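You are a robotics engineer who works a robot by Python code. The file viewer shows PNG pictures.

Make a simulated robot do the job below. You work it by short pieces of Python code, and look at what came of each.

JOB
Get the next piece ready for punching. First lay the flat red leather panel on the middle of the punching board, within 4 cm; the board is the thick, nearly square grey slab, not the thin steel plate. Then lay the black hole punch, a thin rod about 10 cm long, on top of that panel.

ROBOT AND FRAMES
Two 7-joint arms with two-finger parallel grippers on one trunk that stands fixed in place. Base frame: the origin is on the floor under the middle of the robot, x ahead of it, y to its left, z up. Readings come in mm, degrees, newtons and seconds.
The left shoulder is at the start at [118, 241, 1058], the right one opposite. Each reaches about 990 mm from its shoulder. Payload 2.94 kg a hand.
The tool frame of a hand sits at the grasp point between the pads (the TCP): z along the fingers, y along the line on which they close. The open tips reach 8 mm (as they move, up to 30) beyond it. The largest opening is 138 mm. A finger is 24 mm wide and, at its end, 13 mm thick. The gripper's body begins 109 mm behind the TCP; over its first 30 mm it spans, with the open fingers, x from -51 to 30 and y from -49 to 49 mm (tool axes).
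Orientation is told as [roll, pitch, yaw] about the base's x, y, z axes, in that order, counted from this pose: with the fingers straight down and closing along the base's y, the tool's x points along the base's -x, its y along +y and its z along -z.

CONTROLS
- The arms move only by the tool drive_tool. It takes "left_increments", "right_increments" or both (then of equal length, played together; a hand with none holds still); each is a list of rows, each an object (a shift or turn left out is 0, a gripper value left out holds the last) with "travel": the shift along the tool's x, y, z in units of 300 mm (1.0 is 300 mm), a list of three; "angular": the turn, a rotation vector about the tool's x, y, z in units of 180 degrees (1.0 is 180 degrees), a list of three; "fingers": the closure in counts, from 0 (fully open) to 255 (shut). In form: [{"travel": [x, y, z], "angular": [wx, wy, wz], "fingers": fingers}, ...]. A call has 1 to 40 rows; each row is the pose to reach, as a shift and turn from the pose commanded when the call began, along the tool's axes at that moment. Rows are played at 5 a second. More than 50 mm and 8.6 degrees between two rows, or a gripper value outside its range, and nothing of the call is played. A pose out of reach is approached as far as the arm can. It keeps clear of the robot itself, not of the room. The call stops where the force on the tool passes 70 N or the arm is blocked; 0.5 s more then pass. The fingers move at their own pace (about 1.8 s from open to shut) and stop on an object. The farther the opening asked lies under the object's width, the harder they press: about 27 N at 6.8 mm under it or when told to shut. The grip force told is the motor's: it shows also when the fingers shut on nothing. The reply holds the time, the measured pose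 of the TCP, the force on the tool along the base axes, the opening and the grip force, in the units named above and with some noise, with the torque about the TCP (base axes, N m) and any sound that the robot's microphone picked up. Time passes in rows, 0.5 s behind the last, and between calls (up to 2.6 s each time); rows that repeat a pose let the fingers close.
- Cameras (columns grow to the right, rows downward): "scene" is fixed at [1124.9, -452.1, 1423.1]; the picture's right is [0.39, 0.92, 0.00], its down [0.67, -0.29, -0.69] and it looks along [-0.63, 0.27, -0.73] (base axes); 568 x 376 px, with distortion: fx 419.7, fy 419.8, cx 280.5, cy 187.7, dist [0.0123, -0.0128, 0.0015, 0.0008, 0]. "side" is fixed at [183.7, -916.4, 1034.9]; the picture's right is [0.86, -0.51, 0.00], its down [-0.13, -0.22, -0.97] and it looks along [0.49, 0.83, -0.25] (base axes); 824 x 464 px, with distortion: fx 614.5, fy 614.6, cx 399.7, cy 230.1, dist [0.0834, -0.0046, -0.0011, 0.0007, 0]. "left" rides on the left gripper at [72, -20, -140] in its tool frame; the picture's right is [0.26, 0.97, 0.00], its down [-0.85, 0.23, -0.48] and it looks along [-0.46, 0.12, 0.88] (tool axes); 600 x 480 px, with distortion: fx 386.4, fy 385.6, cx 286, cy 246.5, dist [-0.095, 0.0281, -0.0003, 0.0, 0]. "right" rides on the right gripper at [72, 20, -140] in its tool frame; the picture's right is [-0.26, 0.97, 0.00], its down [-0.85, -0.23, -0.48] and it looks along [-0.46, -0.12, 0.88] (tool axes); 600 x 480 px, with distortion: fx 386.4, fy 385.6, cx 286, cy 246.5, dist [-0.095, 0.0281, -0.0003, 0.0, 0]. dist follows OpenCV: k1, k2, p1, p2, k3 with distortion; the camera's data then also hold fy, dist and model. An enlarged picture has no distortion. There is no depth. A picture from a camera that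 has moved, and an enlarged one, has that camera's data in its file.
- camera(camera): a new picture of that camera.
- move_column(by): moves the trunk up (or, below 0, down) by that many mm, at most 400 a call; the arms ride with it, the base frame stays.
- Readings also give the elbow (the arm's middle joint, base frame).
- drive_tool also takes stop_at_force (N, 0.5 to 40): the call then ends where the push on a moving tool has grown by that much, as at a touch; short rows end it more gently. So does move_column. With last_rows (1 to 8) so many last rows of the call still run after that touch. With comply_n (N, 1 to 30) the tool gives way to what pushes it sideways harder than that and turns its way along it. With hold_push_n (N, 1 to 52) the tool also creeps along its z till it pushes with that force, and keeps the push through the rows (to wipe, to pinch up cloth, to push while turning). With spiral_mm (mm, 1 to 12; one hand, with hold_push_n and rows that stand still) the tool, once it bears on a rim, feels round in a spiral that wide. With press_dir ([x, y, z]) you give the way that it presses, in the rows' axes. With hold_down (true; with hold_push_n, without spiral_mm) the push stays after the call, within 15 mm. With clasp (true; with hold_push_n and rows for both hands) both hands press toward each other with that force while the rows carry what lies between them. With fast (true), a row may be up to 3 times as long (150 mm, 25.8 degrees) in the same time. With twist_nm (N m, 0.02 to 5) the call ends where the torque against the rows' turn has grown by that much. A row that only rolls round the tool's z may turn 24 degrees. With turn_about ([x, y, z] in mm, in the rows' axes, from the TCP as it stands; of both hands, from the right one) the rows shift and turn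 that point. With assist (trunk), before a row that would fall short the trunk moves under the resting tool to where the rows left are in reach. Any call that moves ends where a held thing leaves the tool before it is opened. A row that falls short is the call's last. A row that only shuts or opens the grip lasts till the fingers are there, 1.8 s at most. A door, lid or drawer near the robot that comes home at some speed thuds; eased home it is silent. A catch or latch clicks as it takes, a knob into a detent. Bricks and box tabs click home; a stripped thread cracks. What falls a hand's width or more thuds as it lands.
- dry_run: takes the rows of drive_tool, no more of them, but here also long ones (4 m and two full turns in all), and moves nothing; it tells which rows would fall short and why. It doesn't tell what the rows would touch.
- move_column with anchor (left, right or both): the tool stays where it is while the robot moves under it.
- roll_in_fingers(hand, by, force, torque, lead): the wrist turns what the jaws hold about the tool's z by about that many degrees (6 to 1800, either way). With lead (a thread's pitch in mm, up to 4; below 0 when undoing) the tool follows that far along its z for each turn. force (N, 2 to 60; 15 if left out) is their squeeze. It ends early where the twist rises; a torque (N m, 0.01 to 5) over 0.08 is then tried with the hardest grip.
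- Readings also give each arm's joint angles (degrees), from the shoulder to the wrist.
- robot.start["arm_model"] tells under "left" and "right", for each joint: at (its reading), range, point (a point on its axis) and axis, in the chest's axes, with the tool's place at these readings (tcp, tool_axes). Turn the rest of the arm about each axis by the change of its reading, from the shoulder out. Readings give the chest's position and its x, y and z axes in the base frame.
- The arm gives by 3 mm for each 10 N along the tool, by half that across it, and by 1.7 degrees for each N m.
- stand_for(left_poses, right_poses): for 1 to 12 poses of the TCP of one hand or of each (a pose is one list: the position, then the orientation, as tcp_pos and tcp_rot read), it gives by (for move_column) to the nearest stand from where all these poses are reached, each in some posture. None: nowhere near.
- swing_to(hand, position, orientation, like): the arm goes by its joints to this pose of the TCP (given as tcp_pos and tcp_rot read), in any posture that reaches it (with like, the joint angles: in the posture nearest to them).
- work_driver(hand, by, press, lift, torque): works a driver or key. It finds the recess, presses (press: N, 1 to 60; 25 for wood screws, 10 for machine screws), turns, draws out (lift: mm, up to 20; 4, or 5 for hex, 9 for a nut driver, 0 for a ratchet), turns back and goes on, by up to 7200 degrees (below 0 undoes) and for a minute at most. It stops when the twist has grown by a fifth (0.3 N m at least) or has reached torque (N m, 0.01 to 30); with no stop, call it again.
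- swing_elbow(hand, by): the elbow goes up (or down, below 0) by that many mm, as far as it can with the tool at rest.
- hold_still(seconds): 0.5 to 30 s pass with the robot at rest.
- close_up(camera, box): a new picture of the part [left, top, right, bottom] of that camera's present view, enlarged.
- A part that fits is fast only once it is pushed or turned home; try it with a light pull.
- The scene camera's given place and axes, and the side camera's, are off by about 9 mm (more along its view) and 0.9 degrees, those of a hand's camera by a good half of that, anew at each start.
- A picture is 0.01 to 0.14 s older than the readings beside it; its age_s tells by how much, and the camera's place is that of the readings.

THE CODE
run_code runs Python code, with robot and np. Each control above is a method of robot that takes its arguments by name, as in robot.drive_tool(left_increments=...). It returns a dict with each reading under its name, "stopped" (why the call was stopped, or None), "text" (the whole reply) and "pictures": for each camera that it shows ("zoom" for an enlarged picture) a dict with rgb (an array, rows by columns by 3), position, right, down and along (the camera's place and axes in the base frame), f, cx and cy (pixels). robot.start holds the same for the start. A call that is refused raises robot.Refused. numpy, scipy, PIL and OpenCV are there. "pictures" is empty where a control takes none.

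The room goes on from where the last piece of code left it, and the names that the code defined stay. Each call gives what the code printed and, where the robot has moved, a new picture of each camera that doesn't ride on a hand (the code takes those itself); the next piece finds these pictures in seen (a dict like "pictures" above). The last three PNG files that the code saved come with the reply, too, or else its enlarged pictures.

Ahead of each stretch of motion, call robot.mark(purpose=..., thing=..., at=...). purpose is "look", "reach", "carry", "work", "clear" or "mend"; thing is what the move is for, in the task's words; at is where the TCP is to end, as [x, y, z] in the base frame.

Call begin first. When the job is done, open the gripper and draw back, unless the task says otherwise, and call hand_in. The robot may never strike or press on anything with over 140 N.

Request:
begin()

```text
The code runs in /workdir/runs/start0.
time: 0.0
left_tcp_pos: [508.7, 48.3, 982.7]
left_tcp_rot: [0.0, -0.1, -0.1]
left_contact_force: [0.2, 0.0, 0.2]
left_wrist_torque: [-0.01, -0.03, -0.02]
left_grip_width: 137.9
left_gripper_force: 0.0
left_joint angles: [99.8, 45.6, -51.3, 98.2, -80.3, 111.5, -103.1]
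left_elbow: [470.4, 367.7, 1108.7]
right_tcp_pos: [471.2, -407.8, 1008.3]
right_tcp_rot: [0.0, 0.0, 0.0]
right_contact_force: [0.3, 1.0, 0.1]
right_wrist_torque: [0.0, -0.02, 0.01]
right_grip_width: 138.2
right_gripper_force: 0.0
right_joint angles: [58.3, 99.5, -11.8, 123.6, 119.2, -109.6, 51.3]
right_elbow: [199.1, -600.5, 1136.7]
trunk travel left (down, up): [-213.0, 521.0]
chest position: [72.6, 0.0, 1042.1]
chest axes: [[0.9792, -0.0001, -0.2027], [0.0002, 1.0, 0.0002], [0.2027, -0.0003, 0.9792]]
at 0 s; pictures: scene, side
```

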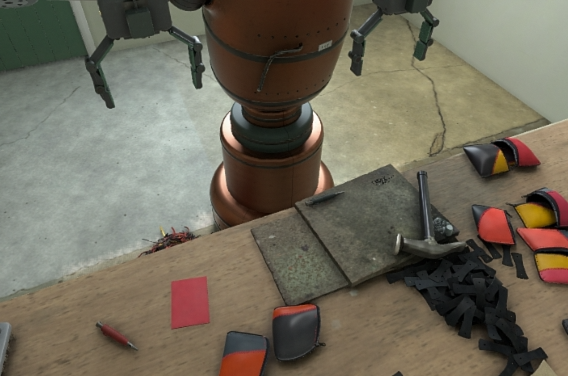

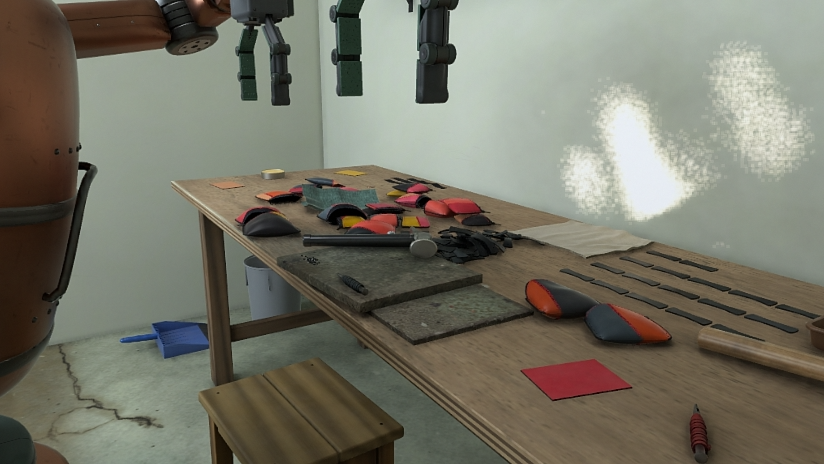

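```python
print(robot.start.keys())
print(robot.start['arm_model'])
for k,v in robot.start['pictures'].items():
    print(k,{a:b for a,b in v.items() if a!='rgb'})
from PIL import Image
def sv(p,n): Image.fromarray(p['rgb']).save(n)
z1=robot.close_up(camera='scene',box=[240,140,480,320])
z2=robot.close_up(camera='side',box=[260,200,560,370])
z3=robot.close_up(camera='scene',box=[140,255,260,345])
for i,z in enumerate([z1,z2,z3]):
    p=z['pictures']['zoom']; print({a:b for a,b in p.items() if a!='rgb'},p['rgb'].shape); sv(p,f'z{i}.png')
```

```text
dict_keys(['stopped', 'text', 'time', 'left_tcp_pos', 'left_tcp_rot', 'left_contact_force', 'left_wrist_torque', 'left_grip_width', 'left_gripper_force', 'left_joint angles', 'left_elbow', 'right_tcp_pos', 'right_tcp_rot', 'right_contact_force', 'right_wrist_torque', 'right_grip_width', 'right_gripper_force', 'right_joint angles', 'right_elbow', 'trunk travel left (down, up)', 'chest position', 'chest axes', 'pictures', 'arm_model'])
{'left': {'at': [99.8, 45.61, -51.3, 98.24, -80.33, 111.45, -103.12], 'range': [[-66.0, 170.0], [-23.0, 147.0], [-147.0, 147.0], [2.0, 144.0], [-164.0, 164.0], [-115.0, 115.0], [-172.0, 172.0]], 'point': [[19.6, 175.2, 0.0], [41.1, 241.6, 24.5], [138.4, 287.7, 56.3], [373.8, 368.2, 144.9], [416.8, 276.9, 200.2], [385.5, 49.1, 281.5], [396.7, 49.0, 227.7]], 'axis': [[0.0001, -0.9554, -0.2953], [-0.1705, -0.291, 0.9414], [-0.8665, -0.4106, -0.2838], [0.4264, -0.3132, -0.8486], [-0.1327, 0.9063, -0.4012], [0.9537, 0.227, 0.1974], [-0.2028, 0.0002, 0.9792]], 'slides': [False, False, False, False, False, False, False], 'tcp': [437.6, 49.0, 29.9], 'tool_axes': [[-0.9792, -0.0001, -0.2028], [-0.0001, 1.0, -0.0002], [0.2028, -0.0002, -0.9792]]}, 'right': {'at': [58.31, 99.48, -11.78, 123.55, 119.16, -109.61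, 51.26], 'range': [[-66.0, 170.0], [-23.0, 147.0], [-147.0, 147.0], [2.0, 144.0], [-164.0, 164.0], [-115.0, 115.0], [-172.0, 172.0]], 'point': [[19.6, -174.7, 0.1], [38.1, -245.6, 10.1], [51.0, -354.2, 35.4], [102.6, -600.1, 116.4], [173.9, -540.1, 183.8], [343.5, -408.2, 299.3], [354.6, -408.2, 245.4]], 'axis': [[-0.0002, -0.9553, 0.2957], [-0.525, -0.2516, -0.813], [0.114, -0.9675, 0.2258], [-0.7185, 0.0767, 0.6913], [0.5088, 0.7356, 0.4472], [0.7642, -0.6251, 0.1588], [0.2026, -0.001, -0.9793]], 'slides': [False, False, False, False, False, False, False], 'tcp': [395.6, -408.4, 47.6], 'tool_axes': [[-0.9793, -0.0009, -0.2026], [-0.0007, 1.0, -0.0012], [0.2026, -0.001, -0.9793]]}}
scene {'position': array([1124.9, -452.1, 1423.1]), 'right': array([0.394 , 0.9191, 0.    ]), 'down': array([ 0.6694, -0.2869, -0.6852]), 'along': array([-0.6298,  0.27  , -0.7283]), 'f': 419.7, 'cx': 280.5, 'cy': 187.7, 'fy': 419.8, 'dist': array([ 0.0123, -0.0128,  0.0015,  0.0008,  0.    ]), 'model': 'radial', 'age_s': 0.092}
right {'position': array([ 398.4, -389.3, 1146.9]), 'right': array([ 2.612e-01,  9.652e-01, -4.000e-04]), 'down': array([ 0.8499, -0.2298,  0.4742]), 'along': array([ 0.4577, -0.1242, -0.8804]), 'f': 386.4, 'cx': 286.0, 'cy': 246.5, 'fy': 385.6, 'dist': array([-0.095 ,  0.0281, -0.0003,  0.    ,  0.    ]), 'model': 'radial', 'age_s': 0.09}
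left {'position': array([ 434.7,   28.1, 1124.4]), 'right': array([-0.2626,  0.9649,  0.    ]), 'down': array([0.8487, 0.2309, 0.4758]), 'along': array([ 0.4591,  0.1249, -0.8795]), 'f': 386.4, 'cx': 286.0, 'cy': 246.5, 'fy': 385.6, 'dist': array([-0.095 ,  0.0281, -0.0003,  0.    ,  0.    ]), 'model': 'radial', 'age_s': 0.1}
side {'position': array([ 183.7, -916.4, 1034.9]), 'right': array([ 0.8603, -0.5097,  0.    ]), 'down': array([-0.1277, -0.2155, -0.9681]), 'along': array([ 0.4935,  0.8329, -0.2505]), 'f': 614.5, 'cx': 399.7, 'cy': 230.1, 'fy': 614.6, 'dist': array([ 0.0834, -0.0046, -0.0011,  0.0007,  0.    ]), 'model': 'radial', 'age_s': 0.106}
{'position': array([1124.9, -452.1, 1423.1]), 'right': array([0.394 , 0.9191, 0.    ]), 'down': array([ 0.6694, -0.2869, -0.6852]), 'along': array([-0.6298,  0.27  , -0.7283]), 'f': 879.7, 'cx': 117.9, 'cy': 99.9, 'age_s': 0.092} (377, 568, 3)
{'position': array([ 183.7, -916.4, 1034.9]), 'right': array([ 0.8603, -0.5097,  0.    ]), 'down': array([-0.1277, -0.2155, -0.9681]), 'along': array([ 0.4935,  0.8329, -0.2505]), 'f': 1667.9, 'cx': 384.6, 'cy': 81.4, 'age_s': 0.106} (460, 824, 3)
{'position': array([1124.9, -452.1, 1423.1]), 'right': array([0.394 , 0.9191, 0.    ]), 'down': array([ 0.6694, -0.2869, -0.6852]), 'along': array([-0.6298,  0.27  , -0.7283]), 'f': 1762.6, 'cx': 621.7, 'cy': -282.1, 'age_s': 0.092} (377, 568, 3)
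at 0 s; pictures: z0.png, z1.png, z2.png
```

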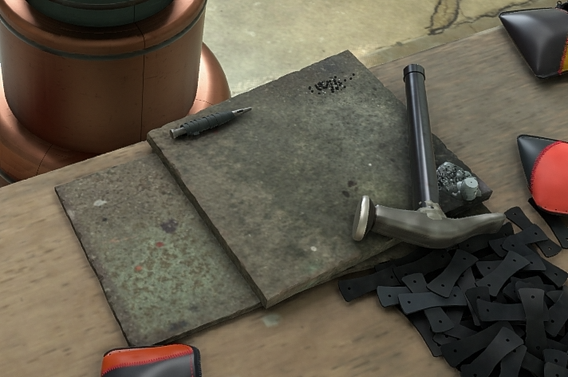

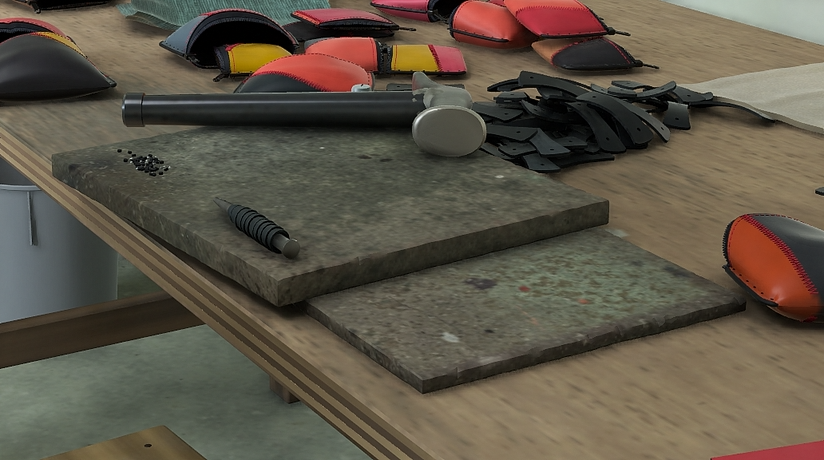

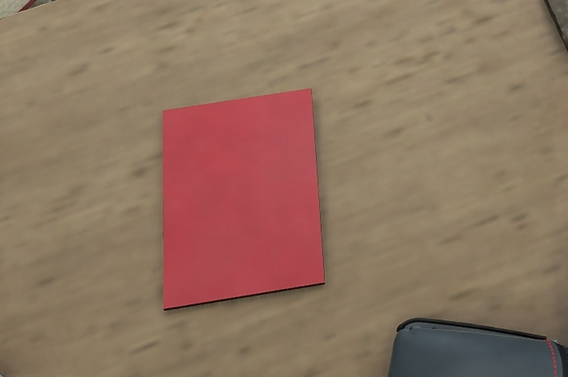

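```python
z4=robot.close_up(camera='side',box=[505,335,650,420])
p=z4['pictures']['zoom']; print({a:b for a,b in p.items() if a!='rgb'},p['rgb'].shape); sv(p,'z3.png')
r0=robot.camera(camera='right')['pictures']['right']; sv(r0,'r0.png')
l0=robot.camera(camera='left')['pictures']['left']; sv(l0,'l0.png')
```

```text
{'position': array([ 183.7, -916.4, 1034.9]), 'right': array([ 0.8603, -0.5097,  0.    ]), 'down': array([-0.1277, -0.2155, -0.9681]), 'along': array([ 0.4935,  0.8329, -0.2505]), 'f': 3335.7, 'cx': -539.7, 'cy': -561.3, 'age_s': 0.106} (460, 824, 3)
at 0 s; pictures: z3.png, r0.png, l0.png
```

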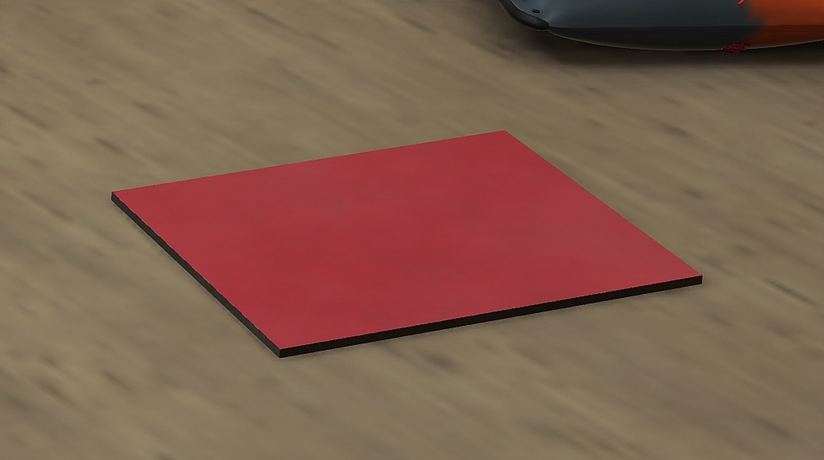

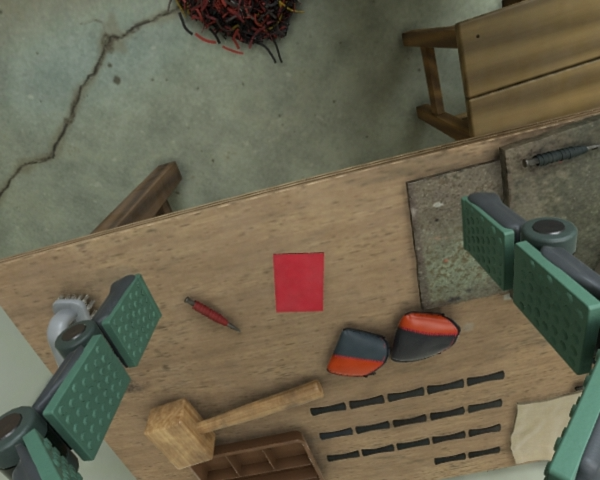

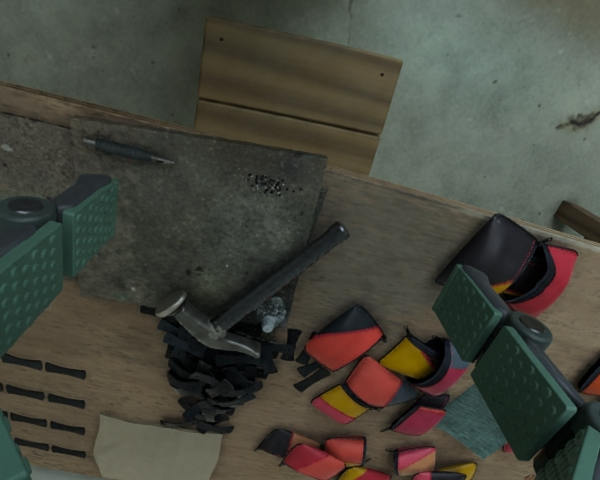

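```python
def cu(cam,box,n):
    p=robot.close_up(camera=cam,box=box)['pictures']['zoom']; sv(p,n); print(n,p['rgb'].shape,p['f'],p['cx'],p['cy']); return p
zr=cu('right',[250,240,350,320],'zr.png')
zl=cu('left',[50,95,360,345],'zl.png')
zrp=cu('right',[490,110,600,198],'zrp.png')
```

```text
zr.png (479, 600, 3) 2293.2 216.3 38.8
zl.png (479, 600, 3) 706.8 457.1 290.6
zrp.png (479, 600, 3) 1851.4 -1004.5 708.1
at 0 s; pictures: zr.png, zl.png, zrp.png
```

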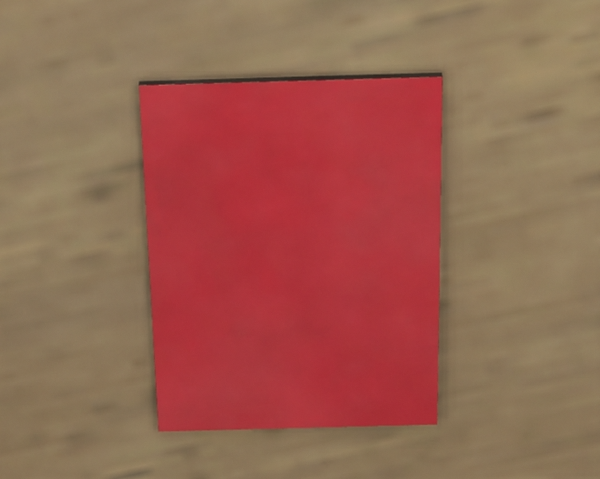

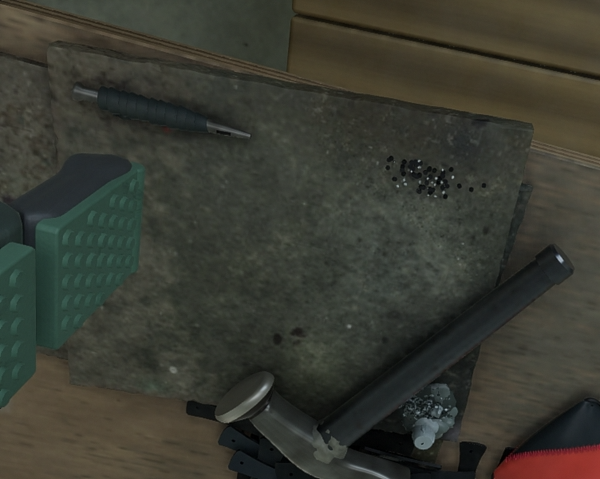

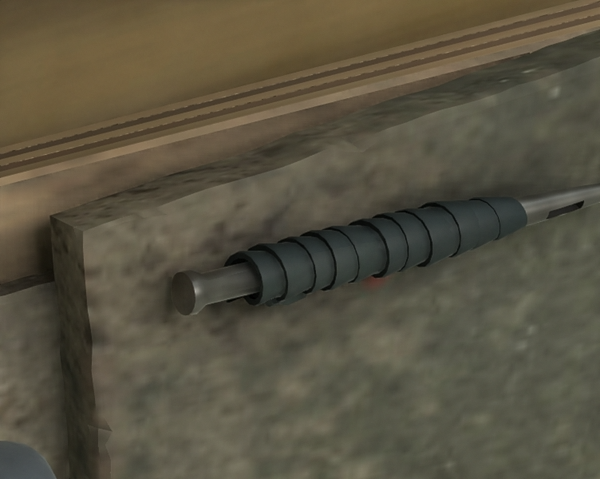

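```python
import cv2
def ray(p,u,v):
    if 'dist' in p:
        K=np.array([[p['f'],0,p['cx']],[0,p.get('fy',p['f']),p['cy']],[0,0,1]])
        x,y=cv2.undistortPoints(np.array([[[u,v]]],float),K,np.array(p['dist']))[0,0]
    else:
        x,y=(u-p['cx'])/p['f'],(v-p['cy'])/p['f']
    d=np.array(p['right'])*x+np.array(p['down'])*y+np.array(p['along'])
    return np.array(p['position'],float),d/np.linalg.norm(d)
def tri(obs):
    A=np.zeros((3,3));b=np.zeros(3);R=[ray(*o) for o in obs]
    for o,d in R:
        M=np.eye(3)-np.outer(d,d);A+=M;b+=M@o
    X=np.linalg.solve(A,b)
    return X,[round(float(np.linalg.norm(np.cross(X-o,d))),1) for o,d in R]
def onz(p,u,v,z):
    o,d=ray(p,u,v);return o+d*(z-o[2])/d[2]
def proj(p,X):
    v=np.array(X)-np.array(p['position']);c=np.array([v@p['right'],v@p['down'],v@p['along']])
    if 'dist' in p:
        K=np.array([[p['f'],0,p['cx']],[0,p.get('fy',p['f']),p['cy']],[0,0,1]])
        return cv2.projectPoints(c[None],np.zeros(3),np.zeros(3),K,np.array(p['dist']))[0][0,0]
    return np.array([p['f']*c[0]/c[2]+p['cx'],p['f']*c[1]/c[2]+p['cy']])
np.set_printoptions(precision=1,suppress=True)
sc1=z1['pictures']['zoom'];sd1=z2['pictures']['zoom'];sc2=z3['pictures']['zoom'];sd2=z4['pictures']['zoom']
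# panel corners: near-right(-y), near-left, far-left, far-right
pc_sc=[(163,111),(311,88.5),(323.5,282),(163.5,307.5)]
pc_sd=[(280,348.5),(112,191.5),(505,130.5),(702,275.5)]
pc_r=[(139.5,85.5),(442,77),(436.5,424),(159.5,430.5)]
for a,b,c in zip(pc_sc,pc_sd,pc_r):
    print('all',*tri([(sc2,*a),(sd2,*b),(zr,*c)]),'sc+sd',*tri([(sc2,*a),(sd2,*b)]),'sc+r',*tri([(sc2,*a),(zr,*c)]),'sd+r',*tri([(sd2,*b),(zr,*c)]))
# board
print('near right top',*tri([(sc1,147,133),(sd1,277,280),(zl,48,47),(zrp,83,231)]))
print('near left top',*tri([(sc1,349,50),(sd1,52,155),(zl,534,128)]))
print('far right top',*tri([(sc1,267,299),(sd1,609,201),(zl,70,382)]))
print('punch butt',*tri([(sc1,172,134),(sd1,291,249),(zl,75,90),(zrp,183,294)]))
print('punch tip',*tri([(sc1,251,108.5),(sd1,215,199),(zl,250,135)]))
```

```text
all [ 640.3 -476.7  688. ] [3.4, 3.0, 4.3] sc+sd [ 637.  -478.9  686.9] [1.1, 1.1] sc+r [ 641.8 -476.6  692.1] [3.1, 3.1] sd+r [ 643.7 -473.8  684.3] [2.4, 2.4]
all [ 655.7 -408.9  688.7] [3.2, 3.1, 4.2] sc+sd [ 652.7 -410.8  687.3] [1.4, 1.4] sc+r [ 657.3 -409.3  692.4] [2.8, 2.8] sd+r [ 658.7 -405.7  685.5] [2.6, 2.6]
all [ 752.6 -431.9  689. ] [2.9, 2.3, 3.8] sc+sd [ 750.2 -433.9  687.8] [0.8, 0.8] sc+r [ 753.3 -431.9  692.3] [2.8, 2.8] sd+r [ 756.9 -428.9  685.4] [1.7, 1.7]
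all [ 737.  -499.5  688.4] [3.0, 2.5, 4.1] sc+sd [ 734.2 -501.8  687.5] [0.2, 0.2] sc+r [ 737.5 -498.8  692.3] [2.9, 2.9] sd+r [ 742. -497.  684.] [1.5, 1.5]
near right top [ 562.8 -174.4  711.1] [4.4, 5.1, 2.0, 6.0]
near left top [534.1 101.4 707.8] [5.4, 4.6, 1.2]
far right top [ 792.5 -160.   711.5] [1.5, 2.1, 1.5]
punch butt [ 580.9 -155.2  719.2] [3.4, 4.8, 2.7, 5.7]
punch tip [579.  -58.2 716.8] [4.1, 4.2, 0.3]
at 0 s; pictures: none, as the robot has not moved
```

```python
from scipy.spatial.transform import Rotation as Rot, Slerp
from scipy.optimize import least_squares
R0=np.diag([-1.,1,-1])
def Rm(rpy): return Rot.from_euler('xyz',rpy,degrees=True).as_matrix()@R0
def camR(p): return np.array([p['right'],p['down'],p['along']]).T
def corr(p,e):
    q=dict(p);Rc=camR(p);Rn=Rc@Rot.from_rotvec(np.radians(e[3:])).as_matrix()
    q['position']=np.array(p['position'])+Rc@e[:3];q['right'],q['down'],q['along']=Rn.T;return q
OBS=[]
for i in range(4):
    OBS+=[('scene',sc2,f'p{i}',pc_sc[i],1.5),('side',sd2,f'p{i}',pc_sd[i],2),('right',zr,f'p{i}',pc_r[i],2)]
OBS+=[('scene',sc1,'b0',(147,133),2),('side',sd1,'b0',(277,280),3),('left',zl,'b0',(48,47),2),('right',zrp,'b0',(83,231),3),
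('scene',sc1,'b1',(349,50),2),('side',sd1,'b1',(52,155),3),('left',zl,'b1',(534,128),2),
('scene',sc1,'b3',(267,299),2),('side',sd1,'b3',(609,201),3),('left',zl,'b3',(70,382),2),
('scene',sc1,'b2',(492,191),3),('left',zl,'b2',(460,441),4),
('scene',sc1,'butt',(172,134),2),('side',sd1,'butt',(291,249),2),('left',zl,'butt',(75,90),2),('right',zrp,'butt',(183,294),3),
('scene',sc1,'tip',(251,108.5),2),('side',sd1,'tip',(215,199),3),('left',zl,'tip',(250,135),2),
('scene',sc1,'ham',(360,218),3),('side',sd1,'ham',(449,131),3),('left',zl,'ham',(244,395),3)]
def BA(OBS,extra=None):
    cams=['scene','side','right','left'];names=sorted({o[2] for o in OBS})
    X0=[tri([(o[1],*o[3]) for o in OBS if o[2]==n])[0] for n in names]
    def unpack(x): return {c:x[6*i:6*i+6] for i,c in enumerate(cams)},{n:x[24+3*i:27+3*i] for i,n in enumerate(names)}
    def f(x):
        E,P=unpack(x);r=[]
        for c,p,n,uv,s in OBS: r+=list((proj(corr(p,E[c]),P[n])-uv)/s)
        for c in cams:
            k=1 if c in('scene','side') else .55
            r+=list(E[c]/(k*np.array([5,5,8,.52,.52,.52])))
        r+=[(P[f'p{i}'][2]-P['p0'][2])/.2 for i in(1,2,3)]+[(P[f'b{i}'][2]-P['b0'][2])/.8 for i in(1,2,3)]
        if extra: r+=extra(E,P)
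        return np.array(r)
    s=least_squares(f,np.r_[np.zeros(24),np.ravel(X0)]);print('cost',s.cost,len(s.fun)-len(s.x))
    return unpack(s.x)
E,P=BA(OBS)
for k in E: print(k,np.round(E[k],2).tolist())
for k in P: print(k,P[k])
def rect(P,k):
    c=np.array([P[f'{k}{i}'] for i in range(4)]);L=(c[3]-c[0]+c[2]-c[1])/2;W=(c[1]-c[0]+c[2]-c[3])/2
    print(k,'centre',c.mean(0),'L',np.linalg.norm(L),np.degrees(np.arctan2(L[1],L[0])),'W',np.linalg.norm(W),np.degrees(np.arctan2(W[1],W[0]))-90);return c.mean(0)
pc=rect(P,'p');bc=rect(P,'b')
def row(p0,Ra,p,Rb,f=None):
    r={'travel':(Ra.T@(np.array(p)-p0)/300).tolist(),'angular':(Rot.from_matrix(Ra.T@Rb).as_rotvec()/np.pi).tolist()}
    if f is not None:r['fingers']=int(round(f))
    return r
p0=np.array(robot.start['right_tcp_pos']);Ra=Rm(robot.start['right_tcp_rot'])
for yw in(94,-86):
    W=[([696,-454,780],-13),([696,-454,710],-13),([696,-454,790],-13),([680,-240,800],(yw-13)/2),([663,-29,790],yw),([663,-29,735],yw),([580,-110,780],yw),([580,-110,740],yw)]
    print(yw,robot.dry_run(right_increments=[row(p0,Ra,p,Rm([0,0,y])) for p,y in W])['text'])
```

```text
cost 6.226835618418648 41
scene [0.25, -0.29, -4.96, 0.28, 0.2, -0.19]
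side [2.48, -0.51, 11.2, 0.01, -0.01, -0.09]
right [-1.9, -2.46, -5.92, 0.14, -0.15, -0.16]
left [-0.24, 1.19, 5.07, -0.03, 0.04, 0.04]
b0 [ 562.5 -171.7  712.2]
b1 [535.9 102.2 712.1]
b2 [772.4 121.1 712.2]
b3 [ 793.  -156.9  712.4]
butt [ 580.5 -153.   720.2]
ham [757.7 -34.6 730.5]
p0 [ 637.9 -476.1  690.4]
p1 [ 653.7 -408.2  690.4]
p2 [ 750.7 -430.9  690.4]
p3 [ 734.8 -498.6  690.4]
tip [580.4 -55.7 719.9]
p centre [ 694.3 -453.4  690.4] L 99.53091110599559 -13.144402577083246 W 69.63891603776646 -13.13675302999603
b centre [666.  -26.3 712.2] L 234.10076906915037 4.139577299129245 W 276.9916839962079 4.883557284484624
94 every row is in reach
-86 every row is in reach
at 0 s; pictures: scene, side
```

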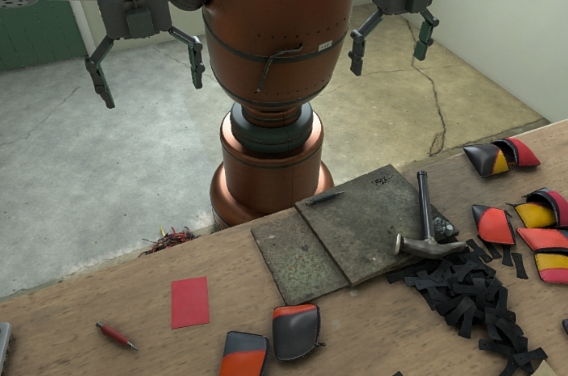

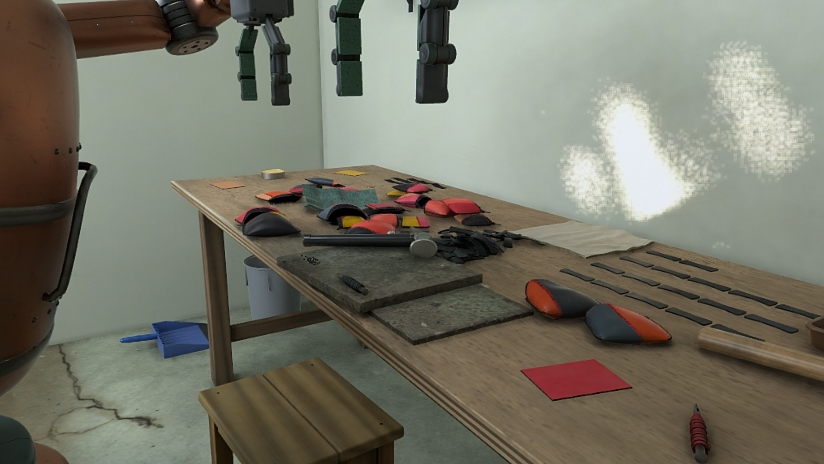

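```python
from scipy.special import comb
CUR={'p':np.array(robot.start['right_tcp_pos'],float),'R':Rm(robot.start['right_tcp_rot']),'f':0}
def show(r):
    print('stopped',r['stopped'])
    for k in('time','right_tcp_pos','right_tcp_rot','right_contact_force','right_wrist_torque','right_grip_width','right_gripper_force','right_joint angles','left_tcp_pos'): print(k,r.get(k))
def bez(ctrl,n):
    C=np.array(ctrl,float);m=len(C)-1;t=np.linspace(0,1,400)
    B=sum(comb(m,i)*(t**i*(1-t)**(m-i))[:,None]*C[i] for i in range(m+1))
    s=np.r_[0,np.cumsum(np.linalg.norm(np.diff(B,axis=0),axis=1))]
    u=(1-np.cos(np.pi*np.arange(1,n+1)/n))/2
    return np.array([np.interp(u*s[-1],s,B[:,k]) for k in range(3)]).T,u
def plan(ctrl,rpy,n,f=None,ru=(0,1),fu=(0,.8)):
    pts,u=bez([CUR['p']]+list(ctrl),n);Rb=Rm(rpy)
    sl=Slerp([0,1],Rot.from_matrix([CUR['R'],Rb]));rows=[]
    for p,a in zip(pts,u):
        ff=None if f is None else CUR['f']+(f-CUR['f'])*np.clip((a-fu[0])/(fu[1]-fu[0]),0,1)
        rows.append(row(CUR['p'],CUR['R'],p,sl(np.clip((a-ru[0])/(ru[1]-ru[0]),0,1)).as_matrix(),ff))
    return rows,pts,Rb
def go(ctrl,rpy,n,f=None,ru=(0,1),fu=(0,.8),**kw):
    rows,pts,Rb=plan(ctrl,rpy,n,f,ru,fu)
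    r=robot.drive_tool(right_increments=rows,**kw)
    if r['stopped']: CUR['p']=np.array(r['right_tcp_pos'],float);CUR['R']=Rm(r['right_tcp_rot'])
    else: CUR['p']=pts[-1];CUR['R']=Rb
    if f is not None: CUR['f']=f
    show(r);return r
robot.mark(purpose='reach',thing='red leather panel',at=[694,-453,713])
r=go([[640,-442,960],[694.3,-453.4,860],[694.3,-453.4,745]],[0,0,-13.1],15,f=95)
r1=robot.camera(camera='right')['pictures']['right'];sv(r1,'r1.png')
s1=cu('side',[470,270,700,420],'s1.png')
c1=cu('scene',[110,230,280,345],'c1.png')
```

```text
stopped None
time 4.2
right_tcp_pos [694.4, -452.7, 743.9]
right_tcp_rot [-0.2, 0.2, -13.2]
right_contact_force [-0.5, -0.3, 0.3]
right_wrist_torque [-0.03, -0.02, 0.0]
right_grip_width 86.9
right_gripper_force 0.1
right_joint angles [66.5, 69.9, -51.5, 86.3, 83.8, -89.8, 42.8]
left_tcp_pos [508.6, 48.3, 982.8]
s1.png (460, 824, 3) 1895.5 -149.7 -121.1
c1.png (377, 568, 3) 1378.0 564.4 -138.4
at 4 s; pictures: scene, side, r1.png, s1.png, c1.png
```

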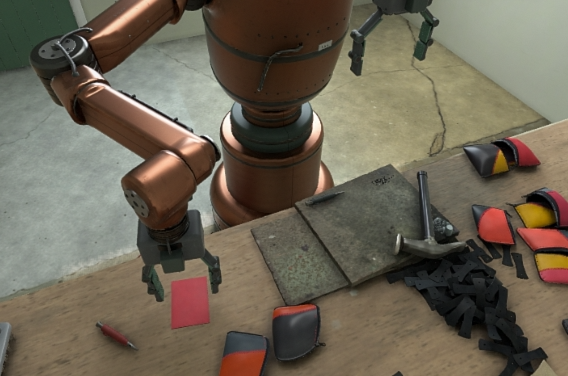

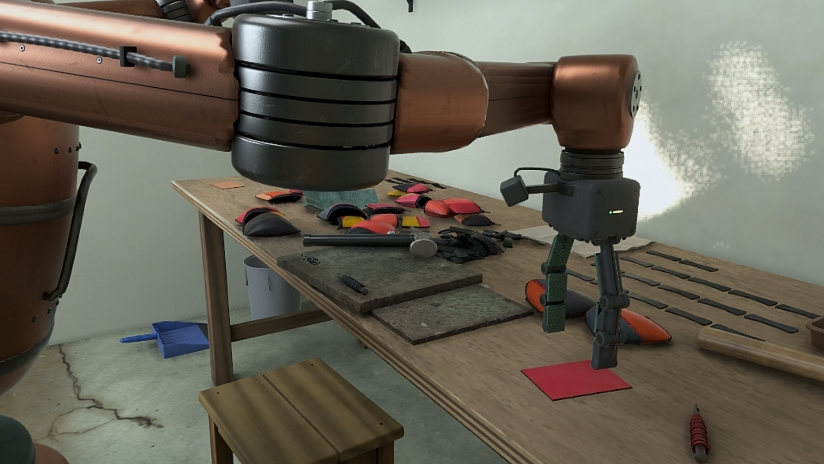

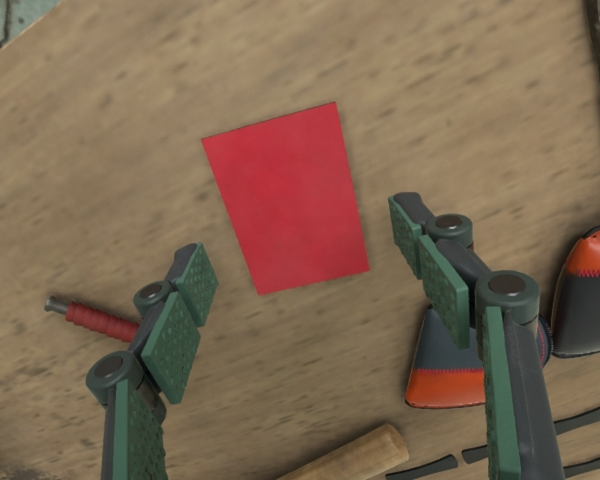

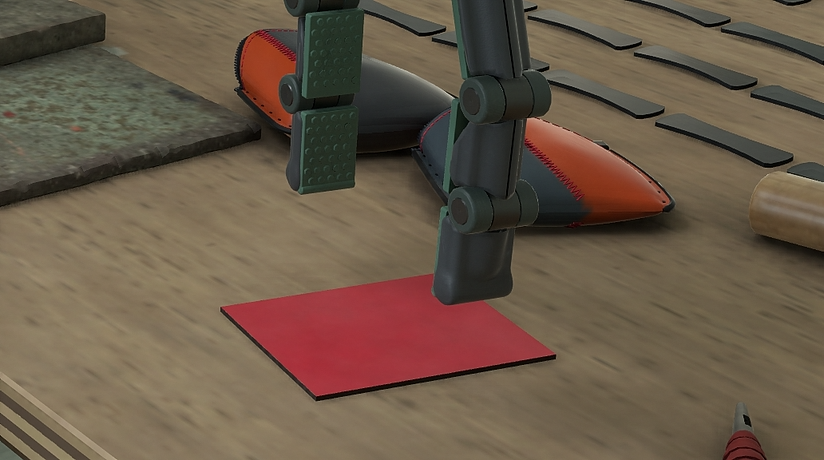

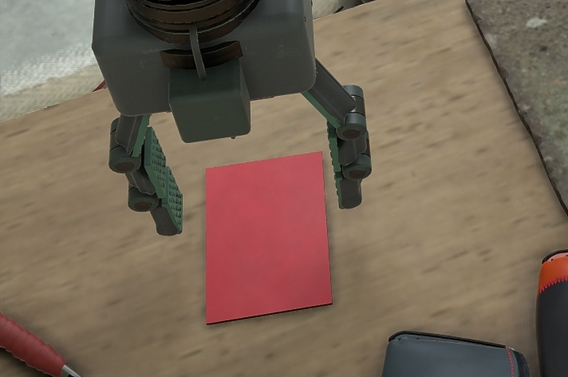

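```python
zr1=cu('right',[160,85,440,309],'zr1.png')
s2=cu('side',[530,300,640,405],'s2.png')
```

```text
zr1.png (479, 600, 3) 802.4 269.3 346.3
s2.png (460, 824, 3) 2712.5 -395.8 -304.9
at 4 s; pictures: zr1.png, s2.png
```

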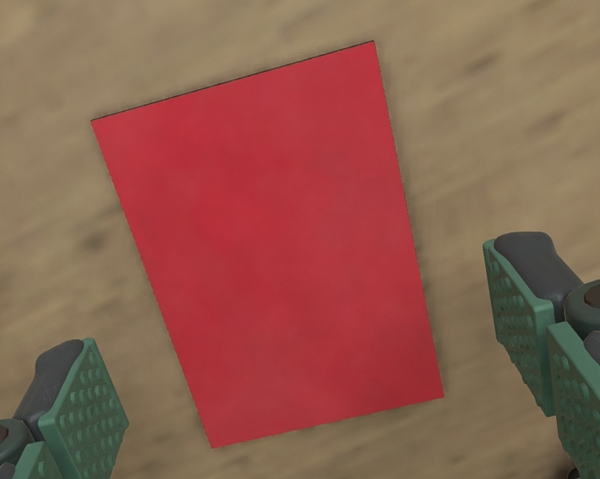

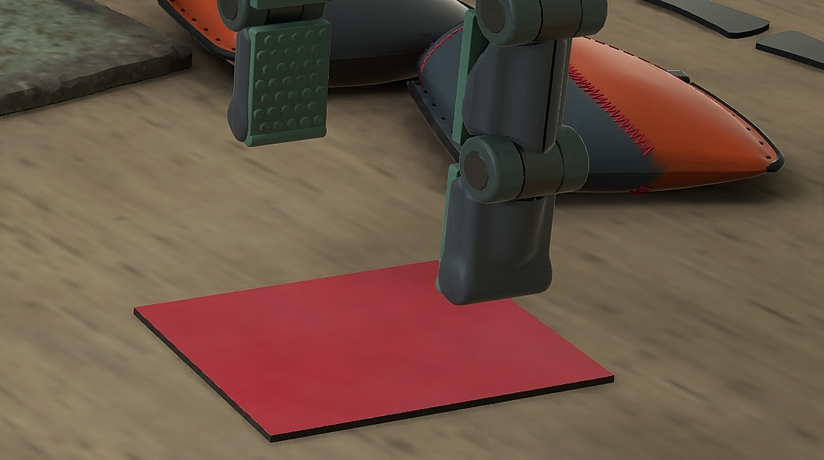

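```python
O2=list(OBS)
for i,uv in enumerate([(91.5,121.5),(374.5,41.5),(443.5,396.5),(211.5,447.5)]): O2.append(('right',zr1,f'p{i}',uv,1.5))
O2+=[('right',zr1,'fLn',(483,243),2.5),('side',s2,'fLn',(249,147),2.5),('right',zr1,'fLf',(495,330),3),('side',s2,'fLf',(327,135),2.5),('scene',c1,'fLf',(338,208),2.5),
('right',zr1,'fRf',(129,423),3),('scene',c1,'fRf',(182,232),2.5),('right',zr1,'fRn',(91,338),2.5),('side',s2,'fRn',(436,288),3)]
tp=np.array(r['right_tcp_pos']);tR=Rm(r['right_tcp_rot'])
def ex(E,P):
    L={k:tR.T@(P[k]-tp) for k in('fLn','fLf','fRn','fRf')};m=np.mean(list(L.values()),0)
    return [m[0]/.5,m[1]/.5]+[(L[k][2]-m[2])/.5 for k in L]+[(L['fLn'][1]-L['fRn'][1]-86.9)/1.5,(L['fLf'][1]-L['fRf'][1]-86.9)/1.5]
E,P=BA(O2,ex)
for k in E: print(k,np.round(E[k],2).tolist())
for k in P: print(k,P[k],tR.T@(P[k]-tp))
pc=rect(P,'p');bc=rect(P,'b')
print('thick', np.linalg.norm(P['p0']-sd2['position'])*9/3335.7/0.87)
```

```text
cost 11.260192843163093 63
scene [-0.31, -0.95, -5.95, 0.29, 0.17, -0.15]
side [2.15, -1.58, 9.02, -0.05, -0.04, -0.11]
right [-4.53, -4.84, -7.43, -0.05, -0.01, -0.11]
left [-0.16, 0.54, 4.14, 0.02, 0.03, 0.06]
b0 [ 561.2 -172.2  712.2] [193.6 242.7  31.5]
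b1 [534.6 102.  712.1] [282.1 503.7  31. ]
b2 [771.5 120.9 712.2] [ 55.8 576.1  29.9]
b3 [ 791.9 -157.4  712.4] [-27.6 309.9  30.3]
butt [ 579.2 -153.5  720.3] [180.4 265.1  23.3]
fLf [ 715.2 -413.   728. ] [-11.3  43.5  15.8]
fLn [ 693.3 -407.4  728. ] [11.4 44.  15.8]
fRf [ 696.3 -497.8  728.3] [-12.2 -43.4  15.7]
fRn [ 673.1 -492.8  728.3] [ 11.5 -43.9  15.8]
ham [756.6 -35.  730.5] [ 34.8 420.9  12.1]
p0 [ 636.8 -477.1  690.9] [ 50.3 -36.7  53.3]
p1 [ 652.7 -409.2  690.9] [50.4 33.  53.1]
p2 [ 749.7 -432.   690.9] [-49.3  33.   52.7]
p3 [ 733.8 -499.8  690.9] [-49.3 -36.7  53. ]
tip [579.2 -56.1 720. ] [202.6 359.9  23.4]
p centre [ 693.2 -454.5  690.9] L 99.6343270818544 -13.20717003138086 W 69.74297089975305 -13.178289495163895
b centre [664.8 -26.7 712.2] L 234.38760679772176 4.119993354280396 W 277.2582596710738 4.863765834293702
thick 2.229089444186474
at 4 s; pictures: none, as the robot has not moved
```

```python
q=corr(r0,E['right']);tp0=np.array(robot.start['right_tcp_pos']);tR0=Rm(robot.start['right_tcp_rot'])
def inplane(q,uv,tp,tR,ax,val):
    o,d=ray(q,*uv);o=tR.T@(o-tp);d=tR.T@d;return o+d*(val-o[ax])/d[ax]
for uv,x,y in[((461,197),11.5,69),((142,274),11.5,-69),((161,315),-11.5,-69)]:
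    print(inplane(q,uv,tp0,tR0,0,x),inplane(q,uv,tp0,tR0,1,y))
print('joints open',inplane(q,(548,227),tp0,tR0,0,14),inplane(q,(73,334),tp0,tR0,0,14),inplane(q,(8,425),tp0,tR0,0,14))
q=corr(r1,E['right'])
print('joints 87',[inplane(q,uv,tp,tR,0,14) for uv in[(450,221),(151,291),(508,285),(108,366)]])
# side view, start and now
q=corr(robot.start['pictures']['side'],E['side'])
print('side open tip',inplane(q,(349,96),tp0,tR0,1,72),inplane(q,(433,103),tp0,tR0,1,-79))
q=corr(seen['side'],E['side'])
print('side now tip',inplane(q,(556,332),tp,tR,1,46),inplane(q,(605,369),tp,tR,1,-53))
s3=cu('side',[490,170,690,380],'s3.png')
```

```text
[11.5 68.8 -1.6] [11.3 69.  -1.2]
[ 11.5 -67.8  -2.6] [ 10.5 -69.   -0.6]
[-11.5 -69.   -2.6] [-11.5 -69.   -2.6]
joints open [ 14.   80.6 -40.5] [ 14.  -80.2 -41.2] [ 14.  -80.9 -78.7]
joints 87 [array([ 14. ,  57.4, -22.7]), array([ 14. , -55.4, -23.1]), array([ 14. ,  57.9, -62.6]), array([ 14. , -57. , -61.6])]
side open tip [ 1.2 72.  -0.1] [ -0.1 -79.    0. ]
side now tip [-1.9 46.  17.1] [  0.2 -53.   16.7]
s3.png (460, 824, 3) 1353.1 -0.5 131.6
at 4 s; pictures: s3.png
```

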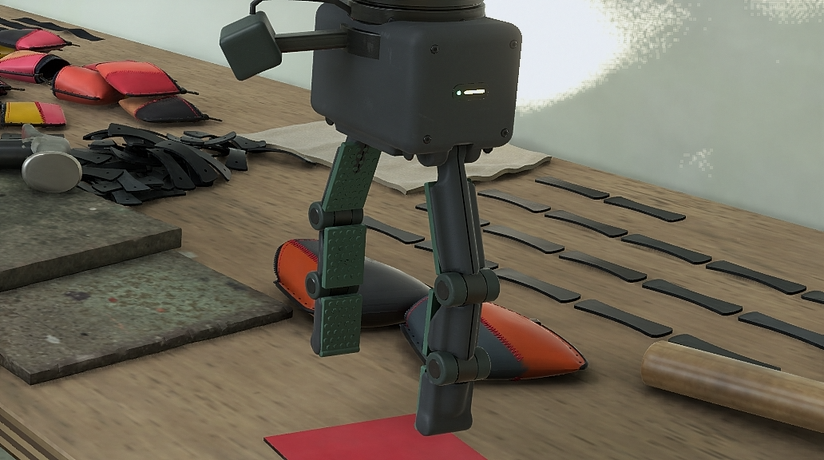

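```python
def play(pts,rpy,fs=None,**kw):
    Rb=Rm(rpy);rows=[row(CUR['p'],CUR['R'],p,Rb,None if fs is None else fs[i]) for i,p in enumerate(pts)]
    r=robot.drive_tool(right_increments=rows,**kw)
    if r['stopped']: CUR['p']=np.array(r['right_tcp_pos'],float);CUR['R']=Rm(r['right_tcp_rot'])
    else: CUR['p']=np.array(pts[-1],float);CUR['R']=Rb
    if fs is not None: CUR['f']=fs[-1]
    show(r);return r
zs=[741,736,731,726,721,716.5,713,711,709.7,708.7,707.9,707.1,706.3,705.5,704.7,703.9,703.1,702.3]
pts=[[694.3-1.1*min(1,(i+1)/4),-453.4-1.5*min(1,(i+1)/4),z] for i,z in enumerate(zs)]
robot.mark(purpose='reach',thing='red leather panel',at=[693,-455,706])
r=play(pts,[0,0,-13.1],[103]+[111]*(len(zs)-1),stop_at_force=3)
print(r['text'])
r2=robot.camera(camera='right')['pictures']['right'];sv(r2,'r2.png')
s2b=cu('side',[510,325,650,410],'s2b.png')
```

```text
stopped stopped in row 15 (right hand): the force on the tool changed by as much as was asked; the commanded pose now lies on the row's line, as far along as the tool got
time 7.7
right_tcp_pos [692.7, -456.2, 708.9]
right_tcp_rot [-0.2, 0.3, -13.3]
right_contact_force [-0.1, -0.4, 1.8]
right_wrist_torque [-0.05, 0.05, -0.01]
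right_grip_width 77.6
right_gripper_force 0.1
right_joint angles [64.1, 68.3, -52.2, 84.9, 81.8, -87.0, 42.1]
left_tcp_pos [508.5, 48.4, 982.8]
time: 7.7
left_tcp_pos: [508.5, 48.4, 982.8]
left_tcp_rot: [0.0, -0.1, -0.1]
left_contact_force: [0.0, -0.5, 0.6]
left_wrist_torque: [0.0, 0.01, 0.03]
left_grip_width: 137.9
left_gripper_force: 0.0
left_joint angles: [99.7, 45.6, -51.4, 98.2, -80.4, 111.4, -103.1]
left_elbow: [466.0, 366.3, 1106.8]
right_tcp_pos: [692.7, -456.2, 708.9]
right_tcp_rot: [-0.2, 0.3, -13.3]
right_contact_force: [-0.1, -0.4, 1.8]
right_wrist_torque: [-0.05, 0.05, -0.01]
right_grip_width: 77.6
right_gripper_force: 0.1
right_joint angles: [64.1, 68.3, -52.2, 84.9, 81.8, -87.0, 42.1]
right_elbow: [345.9, -535.4, 991.6]
right joints allow a turn about the tool's z of: [130.0, -210.0]
trunk travel left (down, up): [-214.0, 520.0]
chest position: [74.5, -0.1, 1043.5]
chest axes: [[0.9794, 0.0, -0.2018], [0.0, 1.0, 0.0001], [0.2018, -0.0001, 0.9794]]
stopped in row 15 (right hand): the force on the tool changed by as much as was asked; the commanded pose now lies on the row's line, as far along as the tool got
s2b.png (460, 824, 3) 3332.6 -552.6 -507.3
at 8 s; pictures: scene, side, r2.png, s2b.png
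```

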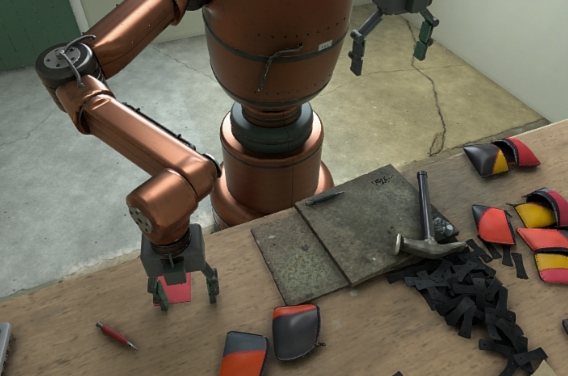

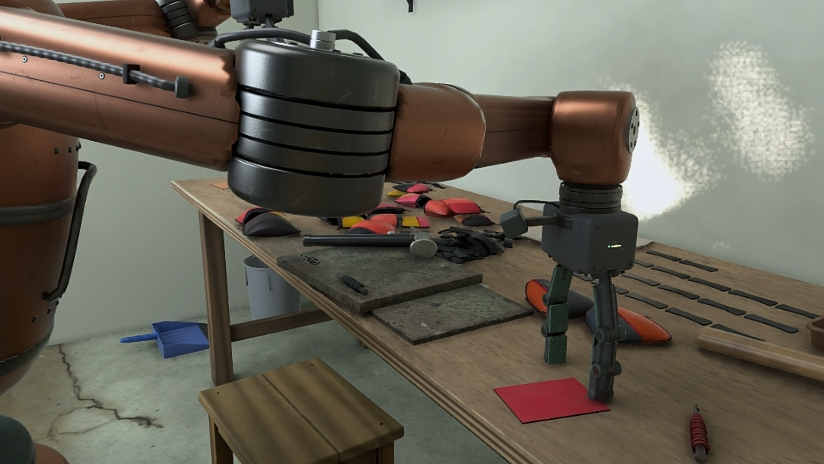

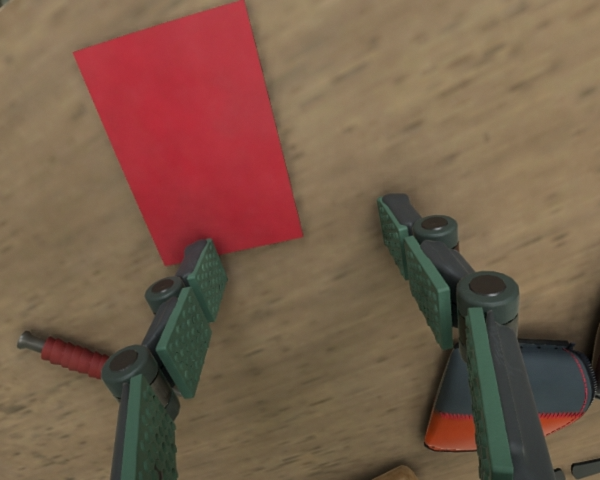

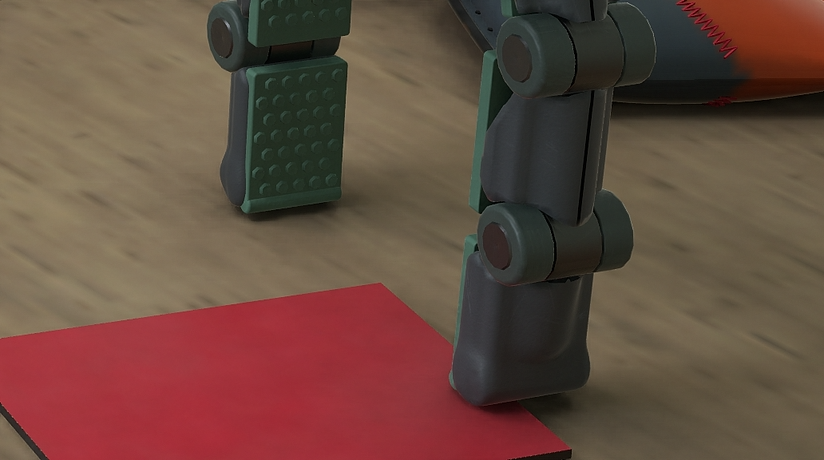

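```python
r2=robot.camera(camera='right')['pictures']['right'];sv(r2,'r2.png')
def redquad(p,seed):
    im=p['rgb'].astype(float);m=((im[...,0]-im[...,1])/(im[...,0]+im[...,1]+1)>0.3).astype(np.uint8)
    n,lab=cv2.connectedComponents(m);m=(lab==lab[seed[1],seed[0]]).astype(np.uint8)
    c=max(cv2.findContours(m,cv2.RETR_EXTERNAL,cv2.CHAIN_APPROX_NONE)[0],key=len)[:,0]
    return c
def panelfit(p,cam,seed,z):
    q=corr(p,E[cam]);W=np.array([onz(q,u,v,z)[:2] for u,v in redquad(p,seed)],np.float32)
    rr=cv2.minAreaRect(W);print(cam,np.round(rr[0],1),np.round(rr[1],1),round(rr[2],1));return rr
print('before');panelfit(r1,'right',(290,200),690.9)
print('now');panelfit(r2,'right',(190,130),690.9)
sdn=robot.camera(camera='side')['pictures']['side'];panelfit(sdn,'side',(545,400),690.9)
q=corr(r2,E['right'])
Pn={f'p{i}':onz(q,*uv,690.9) for i,uv in enumerate([(73.5,53),(244,0),(302.5,236.5),(165,265.5)])};print(Pn);rect(Pn,'p')
s4=cu('side',[480,345,630,435],'s4.png')
```

```text
before
right [ 692.9 -454.7] [ 70.  100.2] 76.7
now
right [ 635.5 -473.5] [ 70.1 100. ] 75.2
side [ 635.6 -474.4] [ 72.7 101.7] 75.4
{'p0': array([ 578.9, -494.3,  690.9]), 'p1': array([ 596.5, -427.1,  690.9]), 'p2': array([ 692.4, -452.7,  690.9]), 'p3': array([ 674.6, -519.8,  690.9])}
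p centre [ 635.6 -473.4  690.9] L 99.11435083130498 -14.947356180573959 W 69.42952101617202 -14.769213992522893
s4.png (460, 824, 3) 3155.2 -374.8 -582.3
at 8 s; pictures: r2.png, s4.png
```

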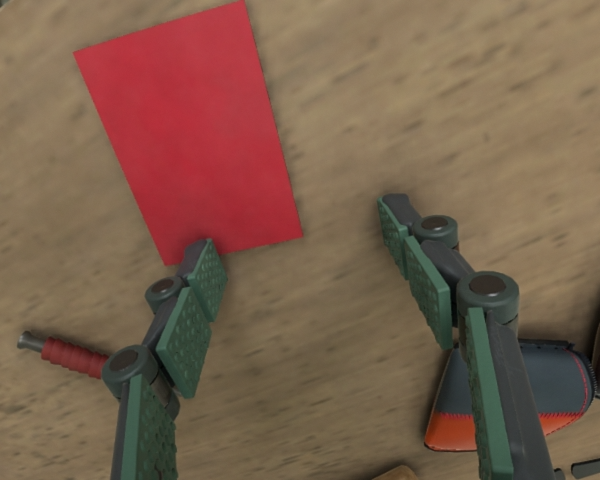

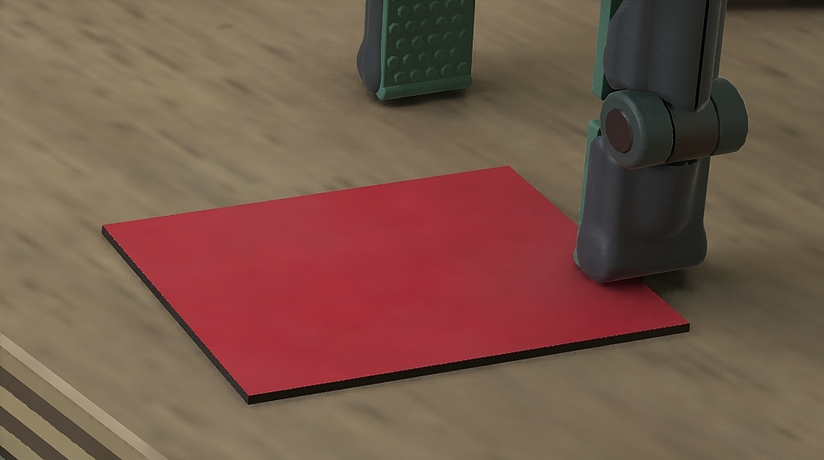

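```python
robot.mark(purpose='mend',thing='red leather panel',at=[635.5,-473.5,707])
r=go([[692.7,-456.2,738],[635.7,-473.2,742],[635.7,-473.2,715]],[0,0,-14.8],7,ru=(.2,.9))
r3=robot.camera(camera='right')['pictures']['right'];sv(r3,'r3.png')
rr=panelfit(r3,'right',(290,200),690.9)
print('panel in tool frame',Rm(r['right_tcp_rot']).T@(np.r_[rr[0],690.9]-r['right_tcp_pos']))
```

```text
stopped None
time 9.6
right_tcp_pos [634.8, -473.1, 713.6]
right_tcp_rot [0.1, -0.3, -14.5]
right_contact_force [0.0, -0.4, 0.4]
right_wrist_torque [-0.01, 0.03, -0.03]
right_grip_width 77.6
right_gripper_force 0.0
right_joint angles [56.7, 77.8, -49.0, 97.9, 84.1, -83.8, 46.7]
left_tcp_pos [508.6, 48.3, 982.8]
right [ 635.  -474.7] [ 70.4 100.6] 75.2
panel in tool frame [-0.4 -1.5 22.7]
at 10 s; pictures: scene, side, r3.png
```

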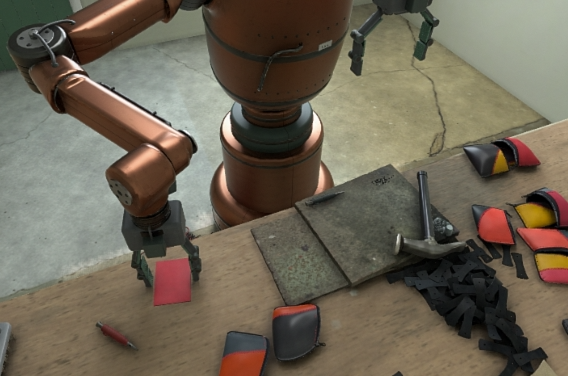

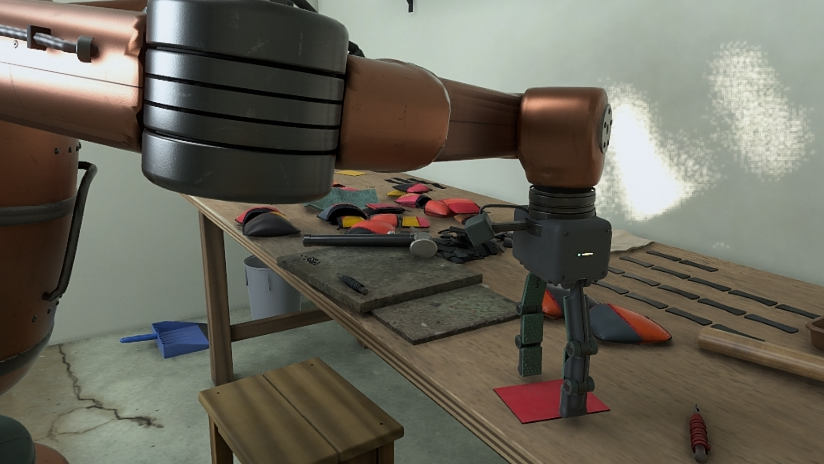

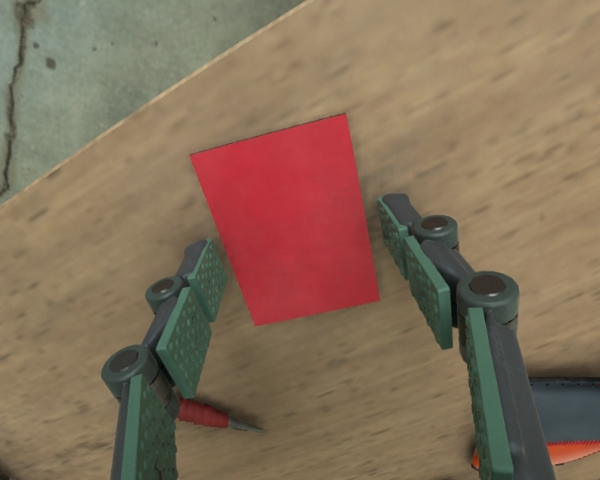

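```python
robot.mark(purpose='reach',thing='red leather panel',at=[635.3,-474.3,706.6])
zs=[712.5,710.5,709,708,707.2,706.4,705.6,704.8,704,703.2,702.4]
r=play([[635.5,-474.2,z] for z in zs],[0,0,-14.8],stop_at_force=3)
r4=robot.camera(camera='right')['pictures']['right'];sv(r4,'r4.png')
rr=panelfit(r4,'right',(290,200),690.9)
print('panel in tool frame',Rm(r['right_tcp_rot']).T@(np.r_[rr[0],690.9]-r['right_tcp_pos']))
s5=cu('side',[480,345,630,435],'s5.png')
```

```text
stopped stopped in row 7 (right hand): the force on the tool changed by as much as was asked; the commanded pose now lies on the row's line, as far along as the tool got
time 11.5
right_tcp_pos [635.1, -474.3, 708.0]
right_tcp_rot [0.0, -0.2, -14.5]
right_contact_force [0.0, 0.3, 0.7]
right_wrist_torque [0.01, 0.04, 0.03]
right_grip_width 77.6
right_gripper_force 0.2
right_joint angles [56.3, 77.3, -49.2, 97.4, 83.6, -83.4, 46.5]
left_tcp_pos [508.5, 48.4, 982.8]
right [ 636.6 -473.7] [ 70.2 100.3] 75.3
panel in tool frame [-1.2  1.  17.1]
s5.png (460, 824, 3) 3155.2 -374.8 -582.3
at 12 s; pictures: scene, side, r4.png, s5.png
```

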